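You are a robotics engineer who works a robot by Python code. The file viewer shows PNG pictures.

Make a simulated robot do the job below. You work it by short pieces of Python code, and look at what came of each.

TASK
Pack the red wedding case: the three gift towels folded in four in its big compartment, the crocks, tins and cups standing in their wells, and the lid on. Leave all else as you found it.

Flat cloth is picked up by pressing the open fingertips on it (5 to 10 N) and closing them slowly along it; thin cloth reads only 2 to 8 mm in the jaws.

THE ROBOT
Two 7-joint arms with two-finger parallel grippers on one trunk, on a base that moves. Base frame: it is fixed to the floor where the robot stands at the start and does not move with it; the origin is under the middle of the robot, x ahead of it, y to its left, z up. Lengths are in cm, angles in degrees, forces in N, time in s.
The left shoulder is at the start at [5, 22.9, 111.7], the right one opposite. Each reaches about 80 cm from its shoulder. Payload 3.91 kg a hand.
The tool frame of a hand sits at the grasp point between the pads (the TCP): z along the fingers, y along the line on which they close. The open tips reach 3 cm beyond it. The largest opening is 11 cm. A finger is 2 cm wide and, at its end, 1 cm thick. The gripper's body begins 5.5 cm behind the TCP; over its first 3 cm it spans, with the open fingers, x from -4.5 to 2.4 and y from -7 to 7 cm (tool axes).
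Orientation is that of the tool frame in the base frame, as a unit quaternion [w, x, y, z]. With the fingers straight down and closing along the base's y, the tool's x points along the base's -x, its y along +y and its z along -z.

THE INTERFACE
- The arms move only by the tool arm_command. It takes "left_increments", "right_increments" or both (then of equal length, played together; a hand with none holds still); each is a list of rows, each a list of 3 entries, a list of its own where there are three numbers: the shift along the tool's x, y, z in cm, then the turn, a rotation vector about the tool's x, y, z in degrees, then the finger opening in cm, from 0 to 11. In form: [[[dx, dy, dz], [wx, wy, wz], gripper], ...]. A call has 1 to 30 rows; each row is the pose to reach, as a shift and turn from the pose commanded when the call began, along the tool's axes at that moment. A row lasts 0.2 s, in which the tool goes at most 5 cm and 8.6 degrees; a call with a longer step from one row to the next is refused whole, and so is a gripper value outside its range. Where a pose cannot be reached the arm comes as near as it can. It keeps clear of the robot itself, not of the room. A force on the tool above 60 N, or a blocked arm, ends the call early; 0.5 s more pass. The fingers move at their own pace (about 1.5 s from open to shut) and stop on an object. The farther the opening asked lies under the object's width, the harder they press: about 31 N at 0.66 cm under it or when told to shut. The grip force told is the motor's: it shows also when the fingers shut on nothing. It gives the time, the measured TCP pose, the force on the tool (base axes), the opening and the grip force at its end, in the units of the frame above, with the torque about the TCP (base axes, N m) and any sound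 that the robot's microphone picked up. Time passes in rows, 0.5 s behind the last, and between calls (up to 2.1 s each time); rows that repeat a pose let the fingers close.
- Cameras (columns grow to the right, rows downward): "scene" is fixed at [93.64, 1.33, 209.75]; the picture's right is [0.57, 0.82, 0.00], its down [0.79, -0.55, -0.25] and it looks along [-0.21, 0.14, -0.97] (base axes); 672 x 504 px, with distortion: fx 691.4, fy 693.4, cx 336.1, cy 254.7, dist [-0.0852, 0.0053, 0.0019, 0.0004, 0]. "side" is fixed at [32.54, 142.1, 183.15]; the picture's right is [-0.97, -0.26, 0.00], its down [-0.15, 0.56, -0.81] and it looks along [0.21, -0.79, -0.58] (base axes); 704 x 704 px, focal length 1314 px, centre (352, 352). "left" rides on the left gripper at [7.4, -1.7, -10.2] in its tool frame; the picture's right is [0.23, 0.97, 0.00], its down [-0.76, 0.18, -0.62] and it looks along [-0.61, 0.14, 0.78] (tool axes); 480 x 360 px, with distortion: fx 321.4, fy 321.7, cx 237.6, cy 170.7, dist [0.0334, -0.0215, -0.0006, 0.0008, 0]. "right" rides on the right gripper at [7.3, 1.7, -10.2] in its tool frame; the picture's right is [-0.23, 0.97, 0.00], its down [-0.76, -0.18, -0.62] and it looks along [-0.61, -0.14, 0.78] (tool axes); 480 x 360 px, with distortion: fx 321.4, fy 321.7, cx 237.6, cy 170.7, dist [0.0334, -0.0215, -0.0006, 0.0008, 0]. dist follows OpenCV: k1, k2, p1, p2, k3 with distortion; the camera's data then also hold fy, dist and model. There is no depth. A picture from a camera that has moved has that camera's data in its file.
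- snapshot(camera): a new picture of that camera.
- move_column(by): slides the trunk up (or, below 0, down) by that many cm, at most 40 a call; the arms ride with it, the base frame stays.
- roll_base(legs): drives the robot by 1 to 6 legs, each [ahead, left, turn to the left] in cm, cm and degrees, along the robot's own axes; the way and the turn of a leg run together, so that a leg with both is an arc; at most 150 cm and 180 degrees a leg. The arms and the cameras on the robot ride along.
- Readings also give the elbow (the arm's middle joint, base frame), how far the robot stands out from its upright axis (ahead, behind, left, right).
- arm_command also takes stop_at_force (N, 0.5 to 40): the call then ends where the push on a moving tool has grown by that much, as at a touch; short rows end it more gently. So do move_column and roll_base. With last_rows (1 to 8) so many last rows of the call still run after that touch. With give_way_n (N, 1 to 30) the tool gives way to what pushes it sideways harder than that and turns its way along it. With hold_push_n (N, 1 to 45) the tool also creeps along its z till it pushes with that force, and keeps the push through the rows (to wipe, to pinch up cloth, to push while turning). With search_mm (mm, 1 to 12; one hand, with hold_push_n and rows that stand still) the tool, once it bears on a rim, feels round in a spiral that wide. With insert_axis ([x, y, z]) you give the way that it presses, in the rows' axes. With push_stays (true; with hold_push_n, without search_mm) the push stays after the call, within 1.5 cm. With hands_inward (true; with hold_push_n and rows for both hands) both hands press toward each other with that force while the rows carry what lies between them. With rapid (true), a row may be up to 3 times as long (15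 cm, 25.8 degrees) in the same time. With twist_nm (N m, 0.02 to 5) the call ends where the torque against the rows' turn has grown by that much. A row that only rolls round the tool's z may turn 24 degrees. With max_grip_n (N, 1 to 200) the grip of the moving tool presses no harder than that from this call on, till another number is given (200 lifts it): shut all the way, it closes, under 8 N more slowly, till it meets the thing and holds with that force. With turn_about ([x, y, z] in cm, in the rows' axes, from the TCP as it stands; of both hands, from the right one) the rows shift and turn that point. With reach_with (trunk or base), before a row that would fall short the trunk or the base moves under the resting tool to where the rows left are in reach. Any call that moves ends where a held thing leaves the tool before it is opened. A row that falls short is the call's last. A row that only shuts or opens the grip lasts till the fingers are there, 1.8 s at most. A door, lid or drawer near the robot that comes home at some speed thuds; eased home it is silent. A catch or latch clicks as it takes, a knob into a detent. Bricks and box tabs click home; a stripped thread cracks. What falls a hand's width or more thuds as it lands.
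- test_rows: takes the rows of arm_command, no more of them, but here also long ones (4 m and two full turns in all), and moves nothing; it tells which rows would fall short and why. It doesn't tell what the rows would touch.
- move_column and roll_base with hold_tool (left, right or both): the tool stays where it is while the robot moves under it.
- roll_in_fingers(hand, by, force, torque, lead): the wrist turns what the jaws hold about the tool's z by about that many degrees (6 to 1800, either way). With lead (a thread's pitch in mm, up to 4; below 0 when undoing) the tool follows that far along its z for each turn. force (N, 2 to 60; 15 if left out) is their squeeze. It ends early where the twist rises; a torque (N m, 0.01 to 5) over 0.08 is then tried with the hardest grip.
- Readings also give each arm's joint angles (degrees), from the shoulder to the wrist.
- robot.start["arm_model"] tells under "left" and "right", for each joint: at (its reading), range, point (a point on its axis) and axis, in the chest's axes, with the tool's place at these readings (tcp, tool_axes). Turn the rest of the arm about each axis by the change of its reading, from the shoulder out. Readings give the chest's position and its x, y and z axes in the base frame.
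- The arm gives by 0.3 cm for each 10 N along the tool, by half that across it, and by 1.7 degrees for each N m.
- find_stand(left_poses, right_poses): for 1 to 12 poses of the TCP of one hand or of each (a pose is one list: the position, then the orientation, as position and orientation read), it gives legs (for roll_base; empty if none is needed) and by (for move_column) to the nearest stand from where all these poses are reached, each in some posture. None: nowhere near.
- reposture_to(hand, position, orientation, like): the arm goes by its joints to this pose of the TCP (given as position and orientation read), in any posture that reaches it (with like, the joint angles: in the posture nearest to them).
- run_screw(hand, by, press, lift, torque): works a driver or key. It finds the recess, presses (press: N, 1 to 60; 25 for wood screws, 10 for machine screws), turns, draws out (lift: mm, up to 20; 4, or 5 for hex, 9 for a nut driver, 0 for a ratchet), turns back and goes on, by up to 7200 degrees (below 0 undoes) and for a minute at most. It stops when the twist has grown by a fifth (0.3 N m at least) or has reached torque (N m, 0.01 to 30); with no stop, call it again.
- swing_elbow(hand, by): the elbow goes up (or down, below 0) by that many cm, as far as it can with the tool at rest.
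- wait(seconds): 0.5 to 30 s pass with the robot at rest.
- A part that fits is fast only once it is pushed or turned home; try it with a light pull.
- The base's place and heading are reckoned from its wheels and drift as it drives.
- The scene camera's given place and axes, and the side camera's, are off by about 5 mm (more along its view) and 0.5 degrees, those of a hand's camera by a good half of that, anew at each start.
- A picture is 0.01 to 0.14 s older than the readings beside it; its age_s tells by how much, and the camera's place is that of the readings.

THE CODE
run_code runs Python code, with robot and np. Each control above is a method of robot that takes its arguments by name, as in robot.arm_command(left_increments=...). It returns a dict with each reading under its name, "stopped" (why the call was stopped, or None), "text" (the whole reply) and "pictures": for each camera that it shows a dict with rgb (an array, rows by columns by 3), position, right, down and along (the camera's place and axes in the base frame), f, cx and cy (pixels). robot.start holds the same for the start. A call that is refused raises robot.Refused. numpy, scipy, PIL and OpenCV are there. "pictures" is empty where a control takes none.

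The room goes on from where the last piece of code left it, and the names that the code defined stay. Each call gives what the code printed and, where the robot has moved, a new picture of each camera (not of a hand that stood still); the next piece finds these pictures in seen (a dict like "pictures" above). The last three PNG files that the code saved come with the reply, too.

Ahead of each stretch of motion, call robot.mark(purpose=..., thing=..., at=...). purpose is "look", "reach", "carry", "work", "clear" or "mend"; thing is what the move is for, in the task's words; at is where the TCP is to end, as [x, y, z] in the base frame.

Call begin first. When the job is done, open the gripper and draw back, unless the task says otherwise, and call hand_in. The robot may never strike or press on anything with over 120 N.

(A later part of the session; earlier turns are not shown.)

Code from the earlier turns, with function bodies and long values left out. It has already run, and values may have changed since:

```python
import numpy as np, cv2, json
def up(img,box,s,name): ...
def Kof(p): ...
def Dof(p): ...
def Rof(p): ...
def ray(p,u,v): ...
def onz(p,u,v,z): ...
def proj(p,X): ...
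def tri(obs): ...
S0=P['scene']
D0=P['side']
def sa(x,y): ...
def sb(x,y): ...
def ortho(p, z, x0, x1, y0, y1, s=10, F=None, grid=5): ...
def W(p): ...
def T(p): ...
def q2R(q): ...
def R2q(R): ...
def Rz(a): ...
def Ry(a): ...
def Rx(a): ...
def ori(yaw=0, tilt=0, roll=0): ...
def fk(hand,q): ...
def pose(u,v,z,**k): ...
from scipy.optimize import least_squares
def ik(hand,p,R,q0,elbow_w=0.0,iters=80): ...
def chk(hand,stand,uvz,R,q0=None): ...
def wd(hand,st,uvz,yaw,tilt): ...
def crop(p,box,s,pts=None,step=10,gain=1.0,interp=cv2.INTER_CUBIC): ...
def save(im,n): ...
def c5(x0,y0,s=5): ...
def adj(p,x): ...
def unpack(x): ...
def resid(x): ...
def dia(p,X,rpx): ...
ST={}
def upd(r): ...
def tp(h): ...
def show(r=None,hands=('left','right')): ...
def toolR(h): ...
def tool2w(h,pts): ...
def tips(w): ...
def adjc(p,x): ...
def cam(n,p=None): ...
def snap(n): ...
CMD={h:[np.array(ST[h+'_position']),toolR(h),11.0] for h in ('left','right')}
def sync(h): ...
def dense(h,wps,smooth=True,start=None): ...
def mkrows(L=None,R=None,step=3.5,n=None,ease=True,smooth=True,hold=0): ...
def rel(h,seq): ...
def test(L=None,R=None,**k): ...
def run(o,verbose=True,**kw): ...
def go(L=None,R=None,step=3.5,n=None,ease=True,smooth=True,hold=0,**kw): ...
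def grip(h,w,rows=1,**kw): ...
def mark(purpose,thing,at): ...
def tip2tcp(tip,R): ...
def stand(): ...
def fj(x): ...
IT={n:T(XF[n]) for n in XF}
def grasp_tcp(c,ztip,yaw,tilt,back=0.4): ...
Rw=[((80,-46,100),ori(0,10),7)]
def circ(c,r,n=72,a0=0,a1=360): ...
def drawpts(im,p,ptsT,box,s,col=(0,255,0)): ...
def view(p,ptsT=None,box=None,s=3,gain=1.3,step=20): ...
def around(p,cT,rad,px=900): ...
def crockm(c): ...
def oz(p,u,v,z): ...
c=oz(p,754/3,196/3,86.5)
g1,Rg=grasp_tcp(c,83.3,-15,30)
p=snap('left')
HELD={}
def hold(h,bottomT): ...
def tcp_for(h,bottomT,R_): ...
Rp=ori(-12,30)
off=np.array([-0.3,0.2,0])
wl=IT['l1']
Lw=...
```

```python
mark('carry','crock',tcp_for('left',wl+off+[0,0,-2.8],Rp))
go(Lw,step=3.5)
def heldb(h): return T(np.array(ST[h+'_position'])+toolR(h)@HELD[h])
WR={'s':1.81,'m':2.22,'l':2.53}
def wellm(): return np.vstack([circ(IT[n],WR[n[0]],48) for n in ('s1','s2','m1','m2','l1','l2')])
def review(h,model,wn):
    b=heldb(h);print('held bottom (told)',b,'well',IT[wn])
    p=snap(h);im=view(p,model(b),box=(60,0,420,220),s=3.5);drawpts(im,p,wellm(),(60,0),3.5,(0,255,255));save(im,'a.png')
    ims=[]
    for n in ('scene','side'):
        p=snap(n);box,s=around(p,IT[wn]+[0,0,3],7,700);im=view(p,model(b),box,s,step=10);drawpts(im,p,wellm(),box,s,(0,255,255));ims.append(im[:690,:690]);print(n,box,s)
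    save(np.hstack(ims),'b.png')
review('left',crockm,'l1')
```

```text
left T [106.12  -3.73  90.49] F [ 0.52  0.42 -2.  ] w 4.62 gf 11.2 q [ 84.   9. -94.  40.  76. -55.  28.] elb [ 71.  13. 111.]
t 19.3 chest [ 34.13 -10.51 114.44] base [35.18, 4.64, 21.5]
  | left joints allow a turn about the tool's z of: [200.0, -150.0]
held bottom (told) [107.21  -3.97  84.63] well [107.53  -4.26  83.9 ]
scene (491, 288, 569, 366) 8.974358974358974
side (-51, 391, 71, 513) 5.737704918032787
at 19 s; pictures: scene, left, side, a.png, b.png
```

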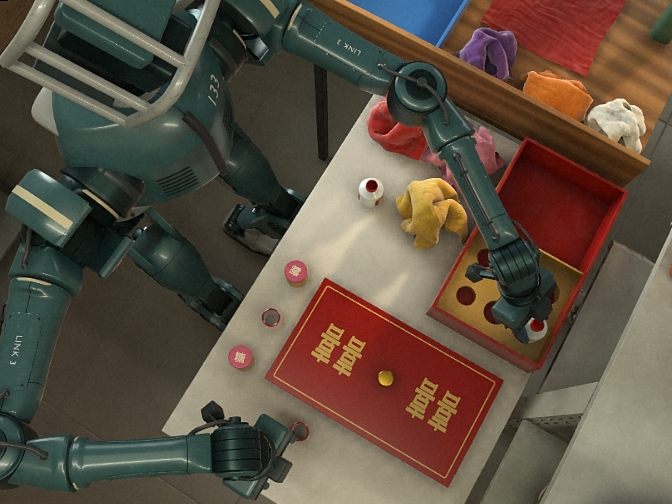

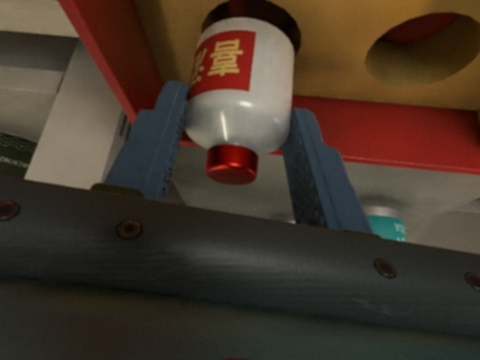

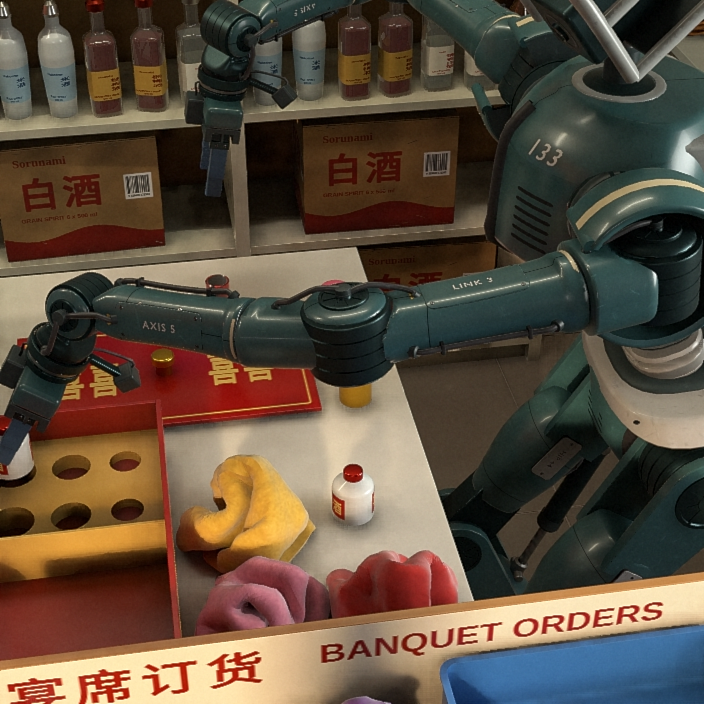

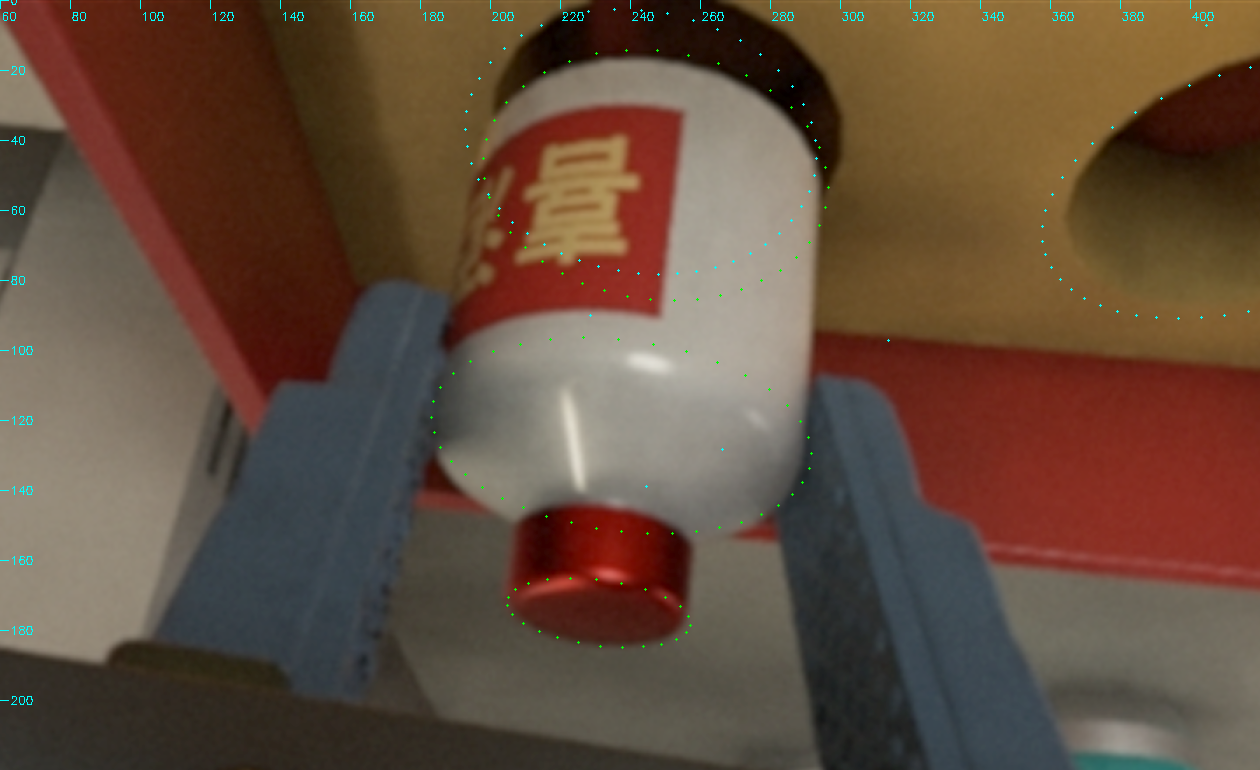

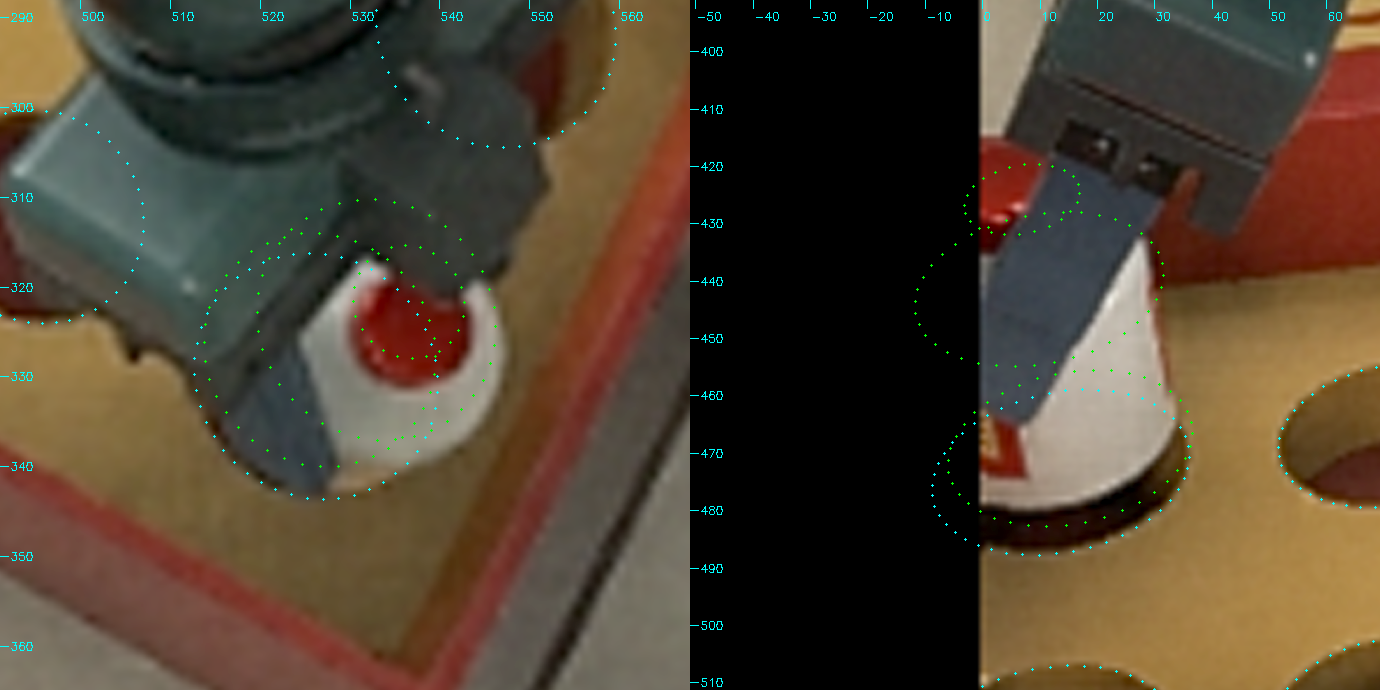

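```python
b=heldb('left');ps=snap('scene');ph=snap('left')
e1=oz(ps,536.8,324.7,b[2]+6.45)-(b+[0,0,6.45]);print('scene says true-told',e1)
pts=np.array([oz(ph,60+X/3.5,Y/3.5,83.9) for X,Y in [(493,105),(510,55),(560,8),(735,4),(800,42),(838,100),(838,160)]])
def fitc(pts,r=None):
    f=lambda x:np.linalg.norm(pts[:,:2]-x[:2],axis=1)-(x[2] if r is None else r)
    s=least_squares(f,np.r_[pts[:,:2].mean(0),2.]);return s.x,np.abs(s.fun).max()
x,_=fitc(pts,2.53);print(fitc(pts),x,'hand says true-told',IT['l1'][:2]-x[:2])
e=(e1[:2]+IT['l1'][:2]-x[:2])/2
d=IT['l1'][:2]-(b[:2]+e);print('shift',d)
if np.linalg.norm(d)<0.35:
    p0=T(CMD['left'][0])+[d[0],d[1],0]
    r=go([(p0+[0,0,-0.3],None),(p0+[0,0,-3.75],None)],step=0.45,ease=False,smooth=False,stop_at_force=5)
    print(heldb('left'))
```

```text
scene says true-told [ 0.29 -0.46  0.  ]
(array([107.11,  -3.89,   2.45]), np.float64(0.02147652037997494)) [107.22  -3.89   2.  ] hand says true-told [ 0.3  -0.36]
shift [0.02 0.12]
left T [106.13  -3.64  86.71] F [ 0.49  0.11 -1.6 ] w 4.62 gf 12.2 q [ 80.   7. -94.  36.  75. -51.  26.] elb [ 71.  12. 109.]
t 21.5 chest [ 34.14 -10.51 114.44] base [35.18, 4.64, 21.5]
  | left joints allow a turn about the tool's z of: [190.0, -150.0]
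[107.21  -3.86  80.85]
at 22 s; pictures: scene, left, side
```

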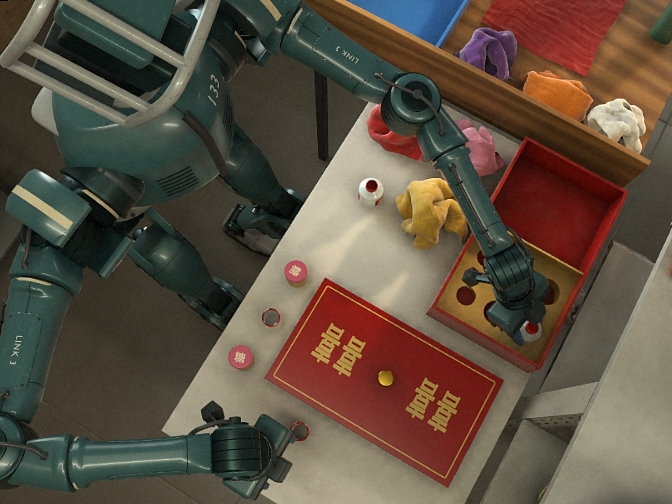

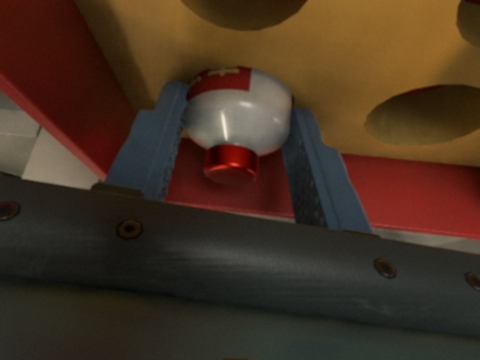

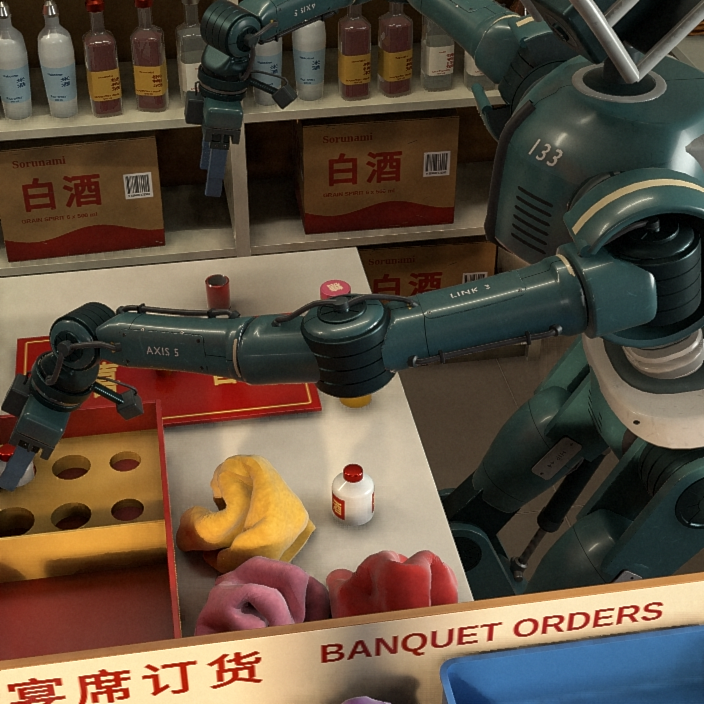

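```python
def release(h,thing,w,upz=6.0):
    p0=T(CMD[h][0]);mark('clear',thing,p0+[0,0,upz])
    grip(h,w,verbose=False)
    return p0
c2=IT['crock2']+[-0.45,0.33,0]
g2,Rg=grasp_tcp(c2,83.3,22,30)
p0=T(CMD['left'][0])
Lw=[(p0+[-1.0,0,5.0],None,6.0),((92,-1,95),ori(0,30),6.6),(g2+[2.5,0,8.5],Rg,7),(g2+[0,0,5],Rg,7)]
r=test(Lw+[(g2,Rg,7)])
if 'every row' in r['text']:
    release('left','crock',6.0)
    mark('reach','second crock',g2)
    go(Lw,step=3.8)
    p=snap('left');save(view(p,crockm([*c2[:2],80.04])),'a.png')
```

```text
test 16 rows: every row is in reach
left T [67.84  4.58 90.83] F [ 0.61  0.6  -0.7 ] w 7.08 gf 0.0 q [  87.   41. -108.  143.   50.  -99.  129.] elb [ 66.  30. 113.]
t 25.2 chest [ 34.1  -10.53 114.9 ] base [35.18, 4.64, 21.5]
  | left joints allow a turn about the tool's z of: [330.0, -60.0]
at 25 s; pictures: scene, left, side, a.png
```

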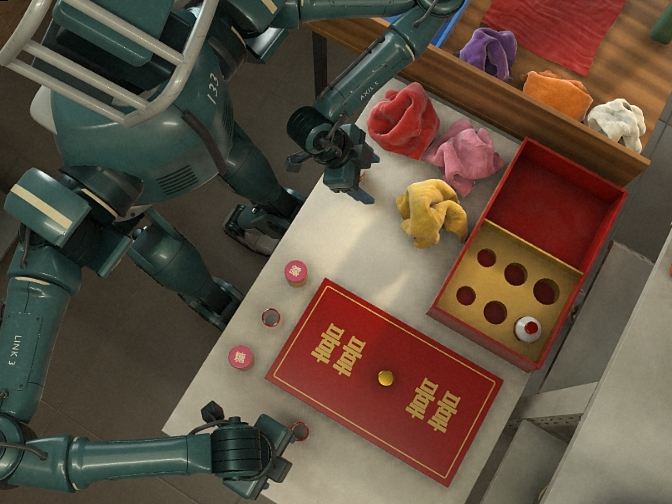

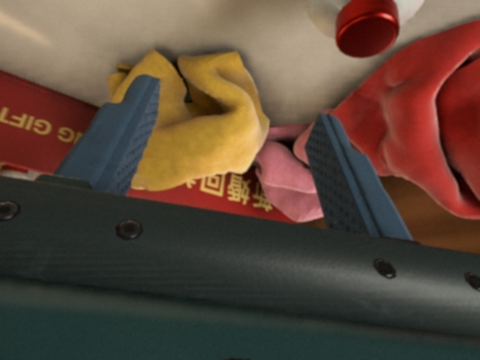

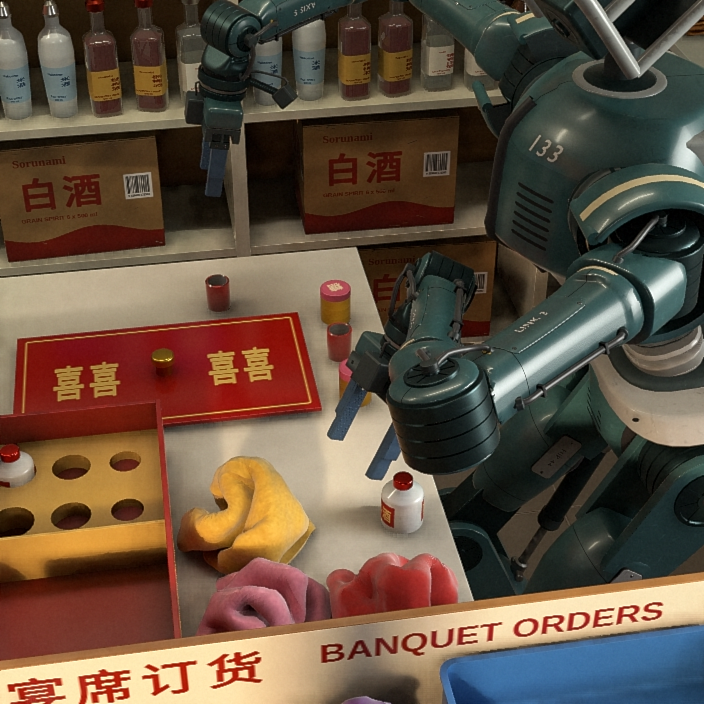

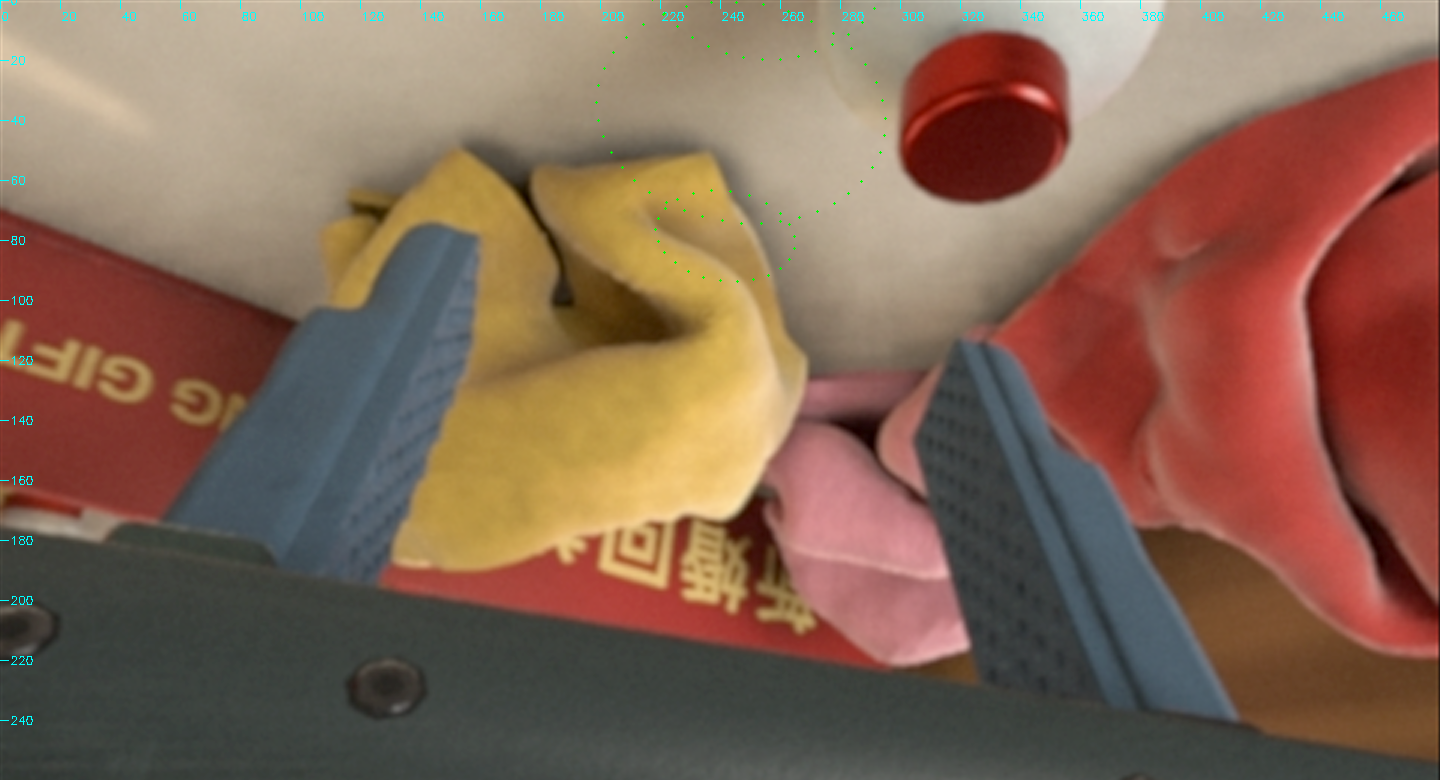

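```python
print(ST['text'])
ps=snap('scene');pd=snap('side')
save(np.hstack([crop(S0,(330,65,530,265),3.5),crop(ps,(330,65,530,265),3.5)]),'a.png')
save(np.hstack([crop(D0,(160,400,470,650),2.3),crop(pd,(160,400,470,650),2.3)]),'b.png')
print(oz(pd,403,476,86.5),oz(p,985/3,148/3,86.5),T(tri([(pd,403,476),(p,985/3,148/3)])[0]),tri([(pd,403,476),(p,985/3,148/3)])[1])
sv=CMD['left'];CMD['left']=[W(p0),Rp,6.0]
o=mkrows(Lw,step=3.8);CMD['left']=sv
q=np.array([80,7,-94,36,75,-51,26.])
for P_,R_,g in o['left']:
    q,ep,er,el,wr=chk('left',stand(),T(P_),R_,q);print(T(P_),T(P_+3*R_[:,2]),round(g,1),q.round(0))
```

```text
time_s: 25.2
left_position: [59.81, 32.35, 90.83]
left_orientation: [0.236, -0.383, 0.887, 0.103]
left_force: [0.3, 0.8, -0.7]
left_wrist_torque: [-0.04, -0.01, -0.03]
left_grip_width: 7.08
left_finger_force: 0.0
left_joint angles: [87.2, 41.0, -107.9, 143.0, 49.7, -99.0, 129.0]
left_elbow: [47.4, 54.4, 113.06]
right_position: [91.88, -8.56, 99.92]
right_orientation: [0.087, -0.211, 0.974, 0.018]
right_force: [-0.5, -0.3, -0.6]
right_wrist_torque: [0.06, -0.08, -0.02]
right_grip_width: 6.95
right_finger_force: 0.0
right_joint angles: [113.7, 64.0, -113.0, 104.0, -86.5, 77.9, -144.3]
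right_elbow: [71.8, -34.71, 120.3]
left joints allow a turn about the tool's z of: [330.0, -60.0]
trunk travel left (down, up): [-36.6, 13.7]
robot x, y, heading: [35.18, 4.64, 21.5]
stands out: [51.0, 30.0, 49.0, 57.0]
chest position: [35.39, 4.59, 114.9]
chest axes: [[0.9288, 0.3705, 0.0001], [-0.3705, 0.9288, -0.0001], [-0.0001, 0.0001, 1.0]]
stops so far: 1
[64.07  6.79 86.5 ] [65.04  6.5  86.5 ] [64.47  6.53 86.59] [0.48, 0.48]
[106.01  -3.71  89.02] [107.48  -4.02  86.42] 6.0 [ 80.   8. -87.  38.  70. -55.  26.]
[105.17  -3.71  91.91] [106.64  -4.02  89.31] 6.0 [ 82.  11. -86.  46.  68. -59.  30.]
[102.76  -3.35  93.32] [104.24  -3.57  90.73] 6.2 [ 83.  17. -87.  58.  65. -64.  41.]
[98.66 -2.5  94.36] [100.16  -2.63  91.76] 6.3 [ 84.  24. -88.  74.  61. -69.  53.]
[94.12 -1.48 94.92] [95.62 -1.53 92.32] 6.5 [ 85.  30. -89.  88.  59. -74.  64.]
[90.15 -0.55 95.  ] [91.64 -0.5  92.4 ] 6.6 [ 85.  34. -90.  99.  57. -79.  74.]
[86.09  0.62 94.97] [87.58  0.77 92.37] 6.7 [ 89.  37. -95. 109.  57. -81.  84.]
[81.93  1.91 94.91] [83.41  2.16 92.32] 6.8 [  93.   40. -100.  119.   58.  -83.   95.]
[77.89  3.12 94.81] [79.34  3.47 92.22] 6.8 [  97.   42. -105.  127.   58.  -86.  105.]
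[74.16  4.05 94.66] [75.6   4.5  92.06] 6.9 [ 100.   42. -109.  134.   59.  -88.  115.]
[70.98  4.5  94.45] [72.37  5.04 91.85] 7.0 [ 103.   40. -112.  139.   61.  -90.  125.]
[68.85  4.52 92.73] [70.25  5.08 90.13] 7.0 [ 100.   38. -115.  141.   58.  -92.  131.]
[67.91  4.52 90.9 ] [69.3   5.08 88.3 ] 7.0 [  96.   37. -116.  141.   54.  -93.  133.]
at 25 s; pictures: a.png, b.png
```

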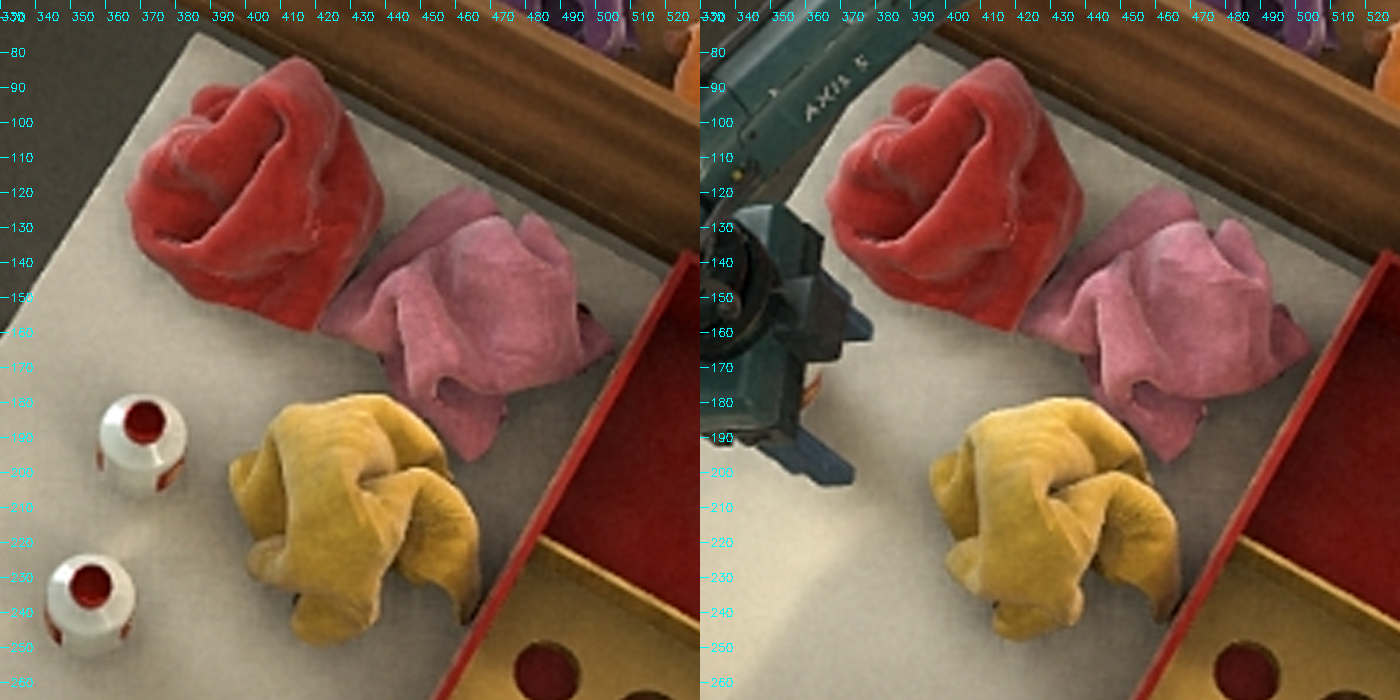

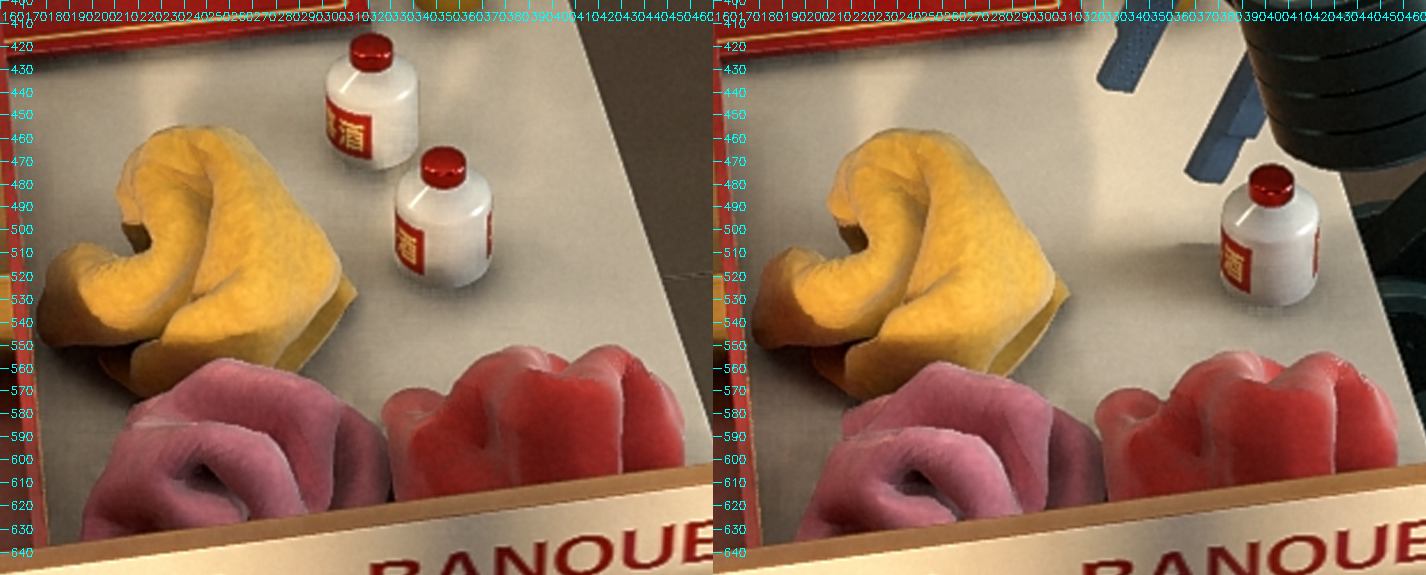

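```python
p=snap('left');pd=snap('side')
save(view(p,crockm([63.7,7.1,80.04])),'a.png')
box,s=around(pd,[64,6.8,83.5],6,600);save(view(pd,crockm([64.07,6.79,80.04]),box,s,step=10),'b.png')
c2=np.array([63.7,7.1,86.5])
for yaw,tilt in [(35,30),(45,30),(55,30),(35,25),(45,25)]:
    g,R_=grasp_tcp(c2,83.3,yaw,tilt)
    q,ep,er,el,wr=chk('left',stand(),g,R_,np.array(ST['left_joint angles']));print(yaw,tilt,q.round(0),round(ep,1),round(er,1),wr)
    test([(g+[0,0,5.5],R_,7),(g,R_,6.6)])
```

```text
35 30 [  83.   34. -120.  142.   46. -102.  152.] 0.7 1.5 [ 55.87   0.35 101.99]
test 5 rows: left hand would fall short: row 1, 2, 3, 4, 5 (row 1: joint 4 at its end (1 is at the shoulder); short by 1.2 cm and 2.0 degrees; the last pose is in reach with the trunk moved by 5.0 cm; with reach_with the robot looks for a place from which the rows are in reach)
45 30 [  80.   34. -115.  141.   51. -105.  158.] 0.4 1.0 [ 56.85  -0.47 102.26]
test 6 rows: left hand would fall short: row 1, 2, 3, 4 (row 1: joint 4 at its end (1 is at the shoulder); short by 0.5 cm and 1.0 degrees; another posture of the arm reaches the last pose; with reach_with the robot looks for a place from which the rows are in reach)
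55 30 [  77.   35. -110.  138.   55. -108.  163.] 0.5 1.8 [ 58.34  -1.11 102.45]
test 8 rows: left hand would fall short: row 2, 3, 4 (row 2: joint 4 at its end (1 is at the shoulder); short by 0.9 cm and 3.0 degrees; another posture of the arm reaches the last pose; with reach_with the robot looks for a place from which the rows are in reach)
35 25 [  82.   39. -116.  142.   49.  -98.  146.] 0.7 1.5 [ 57.28   1.35 102.92]
test 5 rows: left hand would fall short: row 1, 2, 3, 4, 5 (row 1: joint 4 at its end (1 is at the shoulder); short by 1.1 cm and 1.0 degrees; the last pose is in reach with the trunk moved by 5.0 cm; with reach_with the robot looks for a place from which the rows are in reach)
45 25 [  79.   39. -111.  141.   52. -102.  154.] 0.4 0.8 [ 57.97   0.57 103.09]
test 6 rows: left hand would fall short: row 1, 2, 3, 4 (row 1: joint 4 at its end (1 is at the shoulder); short by 0.4 cm and 1.0 degrees; another posture of the arm reaches the last pose; with reach_with the robot looks for a place from which the rows are in reach)
at 25 s; pictures: scene, side, a.png, b.png
```

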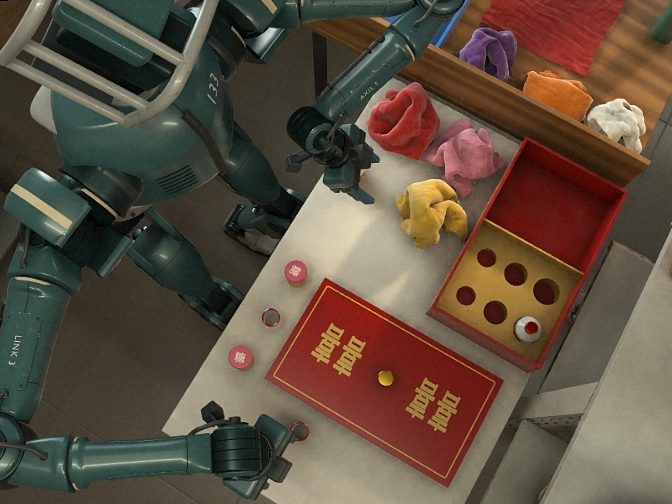

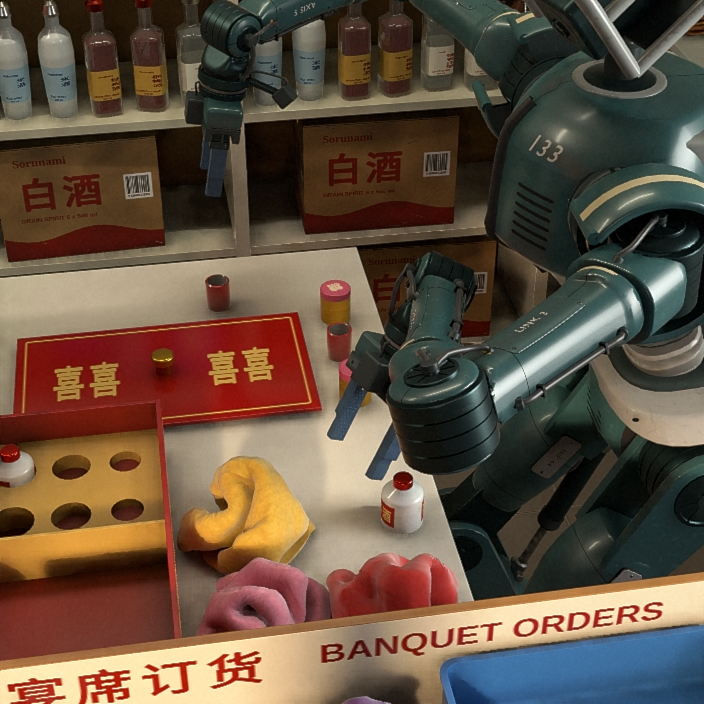

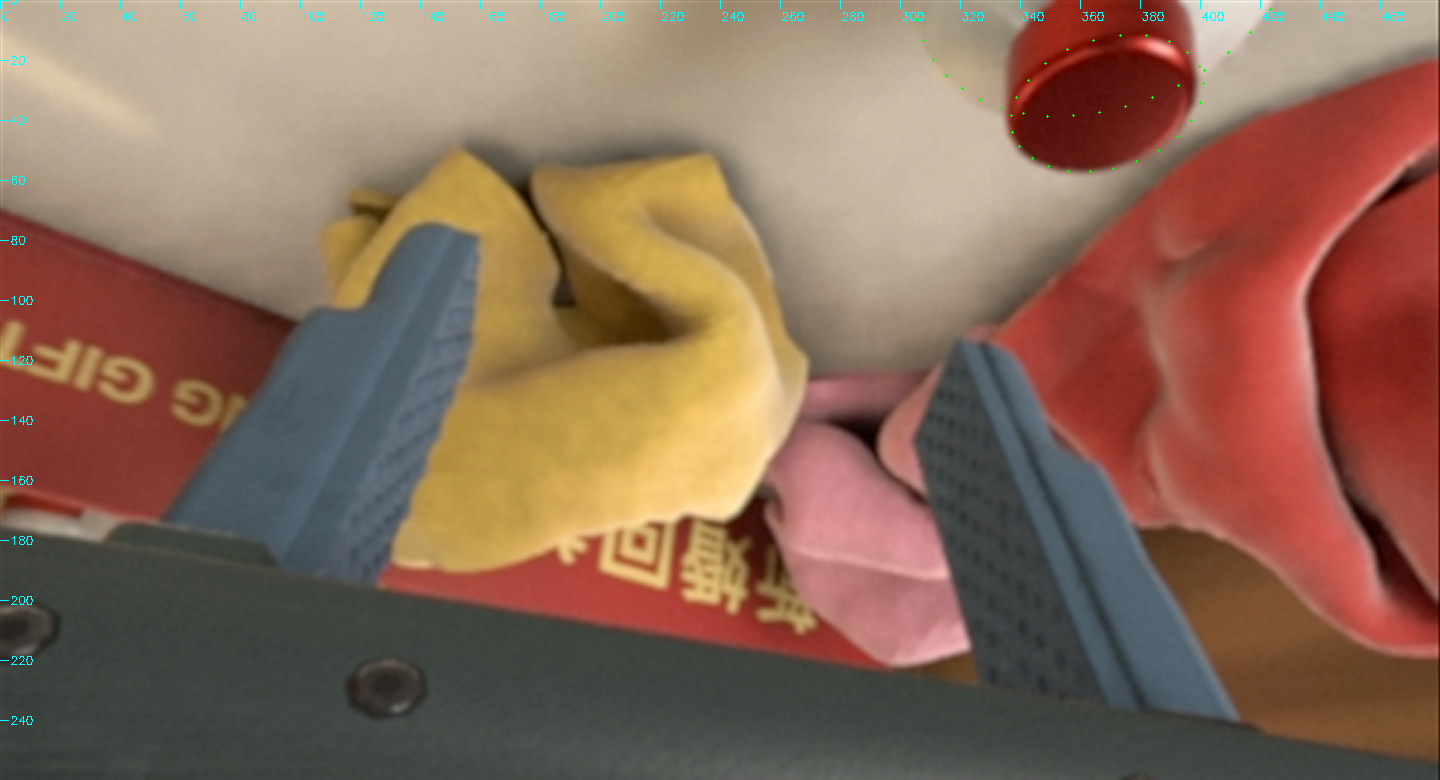

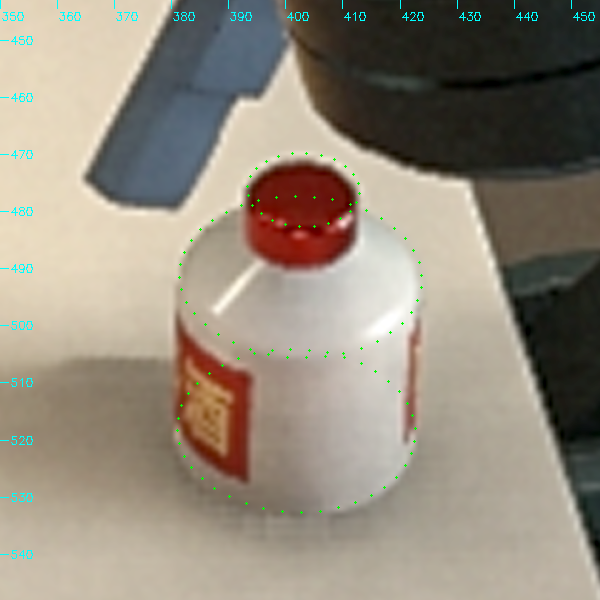

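```python
c2=oz(p,1101/3,104/3,86.5);print(c2)
g2,Rg=grasp_tcp(c2,83.3,38,30)
mark('mend','second crock, which slid',g2)
r=upd(robot.move_column(by=5.0));sync('left');sync('right')
r=test([(g2+[0,0,5],Rg,7),(g2,Rg,6.6)])
if 'every row' in r['text']:
    go([(g2+[0,0,5],Rg,7)],step=2.5)
    p=snap('left');save(view(p,crockm([*c2[:2],80.04])),'a.png')
```

```text
[63.67  7.01 86.5 ]
test 5 rows: left hand would fall short: row 1, 2 (row 1: joint 4 at its end (1 is at the shoulder); short by 0.8 cm and 1.0 degrees; another posture of the arm reaches the last pose; with reach_with the robot looks for a place from which the rows are in reach)
at 27 s; pictures: scene, right, left, side
```

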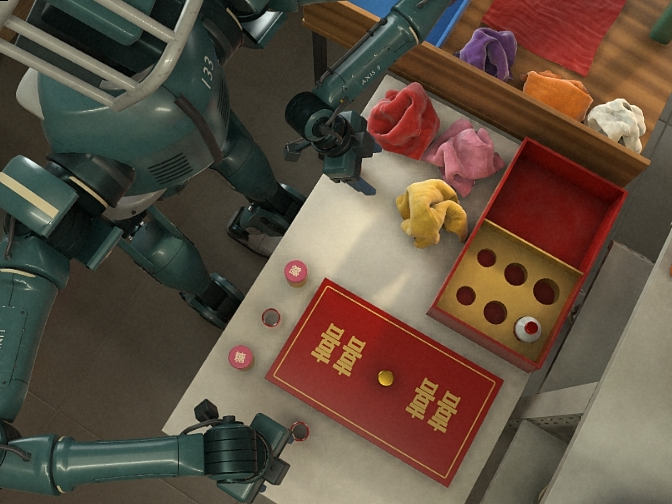

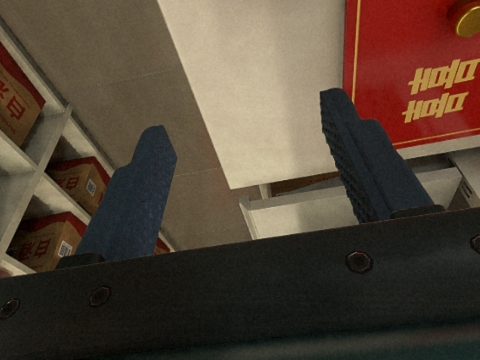

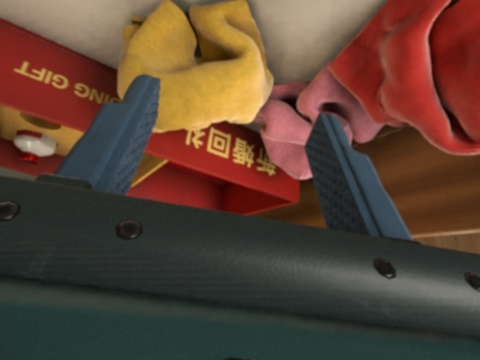

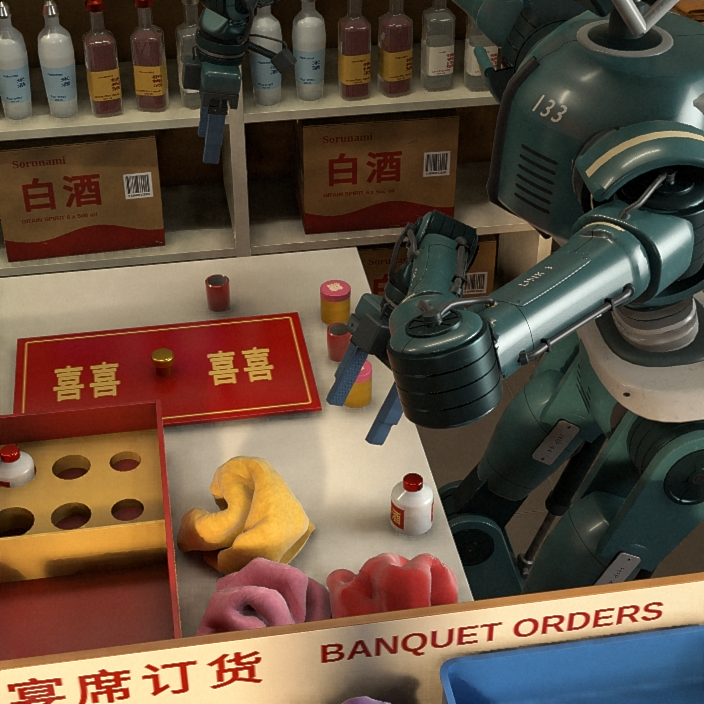

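```python
def redcap(p,box):
    x0,y0,x1,y1=box;im=p['rgb'][y0:y1,x0:x1].astype(float)
    m=(im[...,0]>2.2*im[...,1])&(im[...,0]>60);ys,xs=np.nonzero(m);return round(xs.mean()+x0,2),round(ys.mean()+y0,2),m.sum()
print(redcap(seen['side'],(385,465,440,496)))
for i in range(3):
    r=robot.snapshot(camera='side');print(r.get('time_s'),redcap(r['pictures']['side'],(385,465,440,496)))
pd=cam('side',r['pictures']['side'])
box,s=around(pd,[63,7.2,83.5],6,600);save(view(pd,crockm([63.0,7.2,80.04]),box,s,step=10),'b.png');print(box,s)
```

```text
(np.float64(412.05), np.float64(482.34), np.int64(251))
None (np.float64(412.02), np.float64(482.35), np.int64(250))
None (np.float64(412.06), np.float64(482.46), np.int64(252))
None (np.float64(412.03), np.float64(482.36), np.int64(252))
(359, 444, 465, 550) 5.660377358490566
at 27 s; pictures: b.png
```

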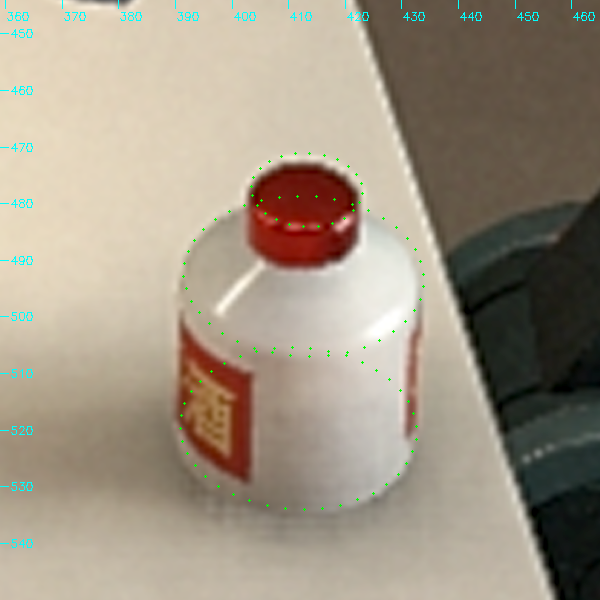

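```python
c2=np.array([62.6,7.43,86.5]);print(stand())
for yaw,tilt in [(38,30),(45,30),(50,30),(40,25),(48,25),(30,20)]:
    g,R_=grasp_tcp(c2,83.3,yaw,tilt);d=T(R_[:,2])
    q,ep,er,el,wr=chk('left',stand(),g,R_,np.array(ST['left_joint angles']));print(yaw,tilt,q.round(0),round(ep,1),round(er,1),wr,[round(wd('left',stand(),g+[0,0,k],yaw,tilt)[0],1) for k in (0,4)])
    test([(g+[1.2,-0.3,5.0],R_,7.4),(g+[0,0,2.5],R_,7.2),(g,R_,6.8)])
```

```text
(np.float64(34.13754861771875), np.float64(-10.514208214263624), np.float64(-2.8028539097765353), np.float64(119.55))
38 30 [  71.   36. -120.  139.   35. -104.  153.] 0.2 0.4 [ 54.53   0.89 102.27] [np.float64(24.8), np.float64(22.3)]
test 5 rows: left hand would fall short: row 2 (row 2: joint 4 at its end (1 is at the shoulder); short by 3.2 cm and 7.0 degrees; another posture of the arm reaches the last pose; with reach_with the robot looks for a place from which the rows are in reach)
45 30 [  69.   36. -116.  137.   38. -106.  157.] 0.2 0.7 [ 55.43   0.12 102.35] [np.float64(25.8), np.float64(23.3)]
test 6 rows: every row is in reach
50 30 [  68.   36. -113.  136.   41. -107.  159.] 0.3 1.1 [ 56.18  -0.34 102.4 ] [np.float64(26.5), np.float64(24.1)]
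test 7 rows: every row is in reach
40 25 [  69.   41. -114.  139.   38. -101.  149.] 0.2 0.3 [ 56.01   1.63 103.14] [np.float64(24.8), np.float64(22.4)]
test 6 rows: left hand would fall short: row 2 (row 2: joint 4 at its end (1 is at the shoulder); short by 1.2 cm and 3.0 degrees; another posture of the arm reaches the last pose; with reach_with the robot looks for a place from which the rows are in reach)
48 25 [  67.   40. -110.  137.   41. -103.  154.] 0.2 0.4 [ 56.86   0.9  103.2 ] [np.float64(25.7), np.float64(23.4)]
test 7 rows: every row is in reach
30 20 [  68.   47. -111.  141.   37.  -94.  134.] 0.3 0.6 [ 56.78   3.64 103.79] [np.float64(23.9), np.float64(21.5)]
test 5 rows: left hand would fall short: row 2, 3 (row 2: joint 4 at its end (1 is at the shoulder); short by 3.3 cm and 6.0 degrees; another posture of the arm reaches the last pose; with reach_with the robot looks for a place from which the rows are in reach)
at 27 s; pictures: scene, side
```

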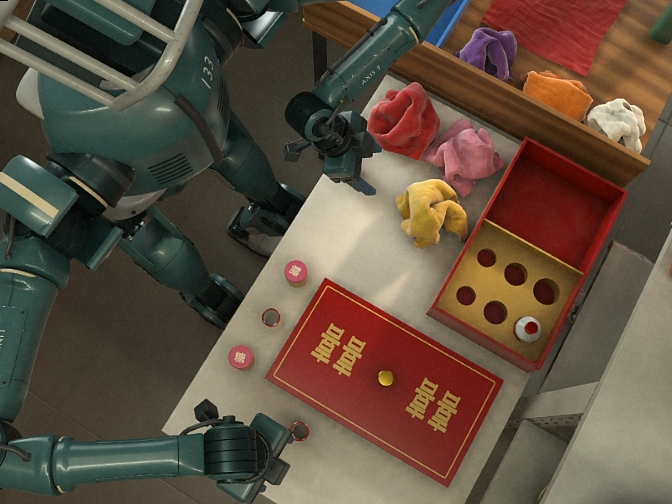

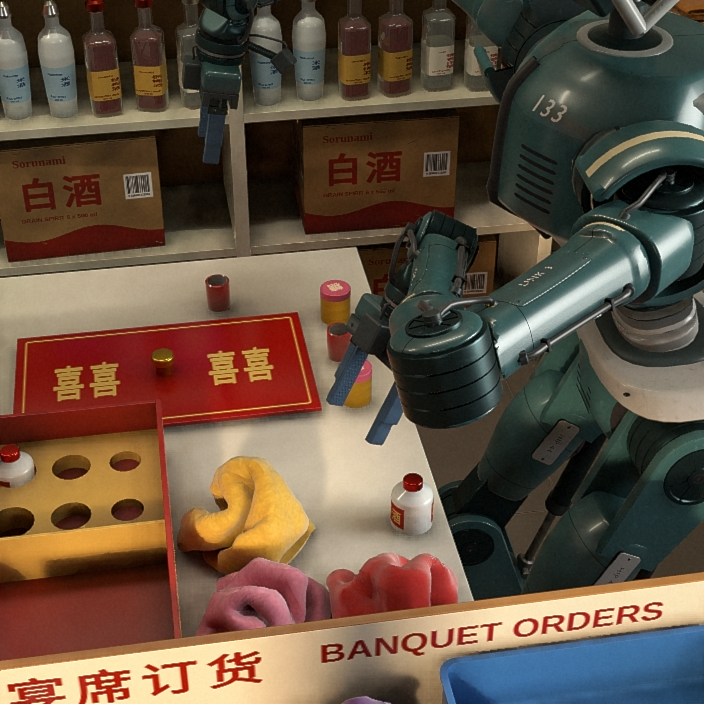

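```python
g2,Rg=grasp_tcp(c2,83.3,48,30)
mark('reach','second crock',g2)
go([(g2+[1.2,-0.3,5.2],Rg,7.6),(g2+[0,0,3.6],Rg,7.6)],step=2.5)
p=snap('left');save(view(p,crockm([*c2[:2],80.04])),'a.png')
print(redcap(robot.snapshot(camera='side')['pictures']['side'],(385,465,440,496)))
```

```text
left T [61.8   6.64 89.46] F [ 0.24  0.77 -0.6 ] w 7.37 gf 0.1 q [  73.   35. -113.  141.   46. -111.  161.] elb [ 66.  27. 111.]
t 28.6 chest [ 34.11 -10.53 119.64] base [35.18, 4.64, 21.5]
  | left joints allow a turn about the tool's z of: [360.0, -10.0]
(np.float64(412.05), np.float64(482.61), np.int64(256))
at 29 s; pictures: scene, left, side, a.png
```

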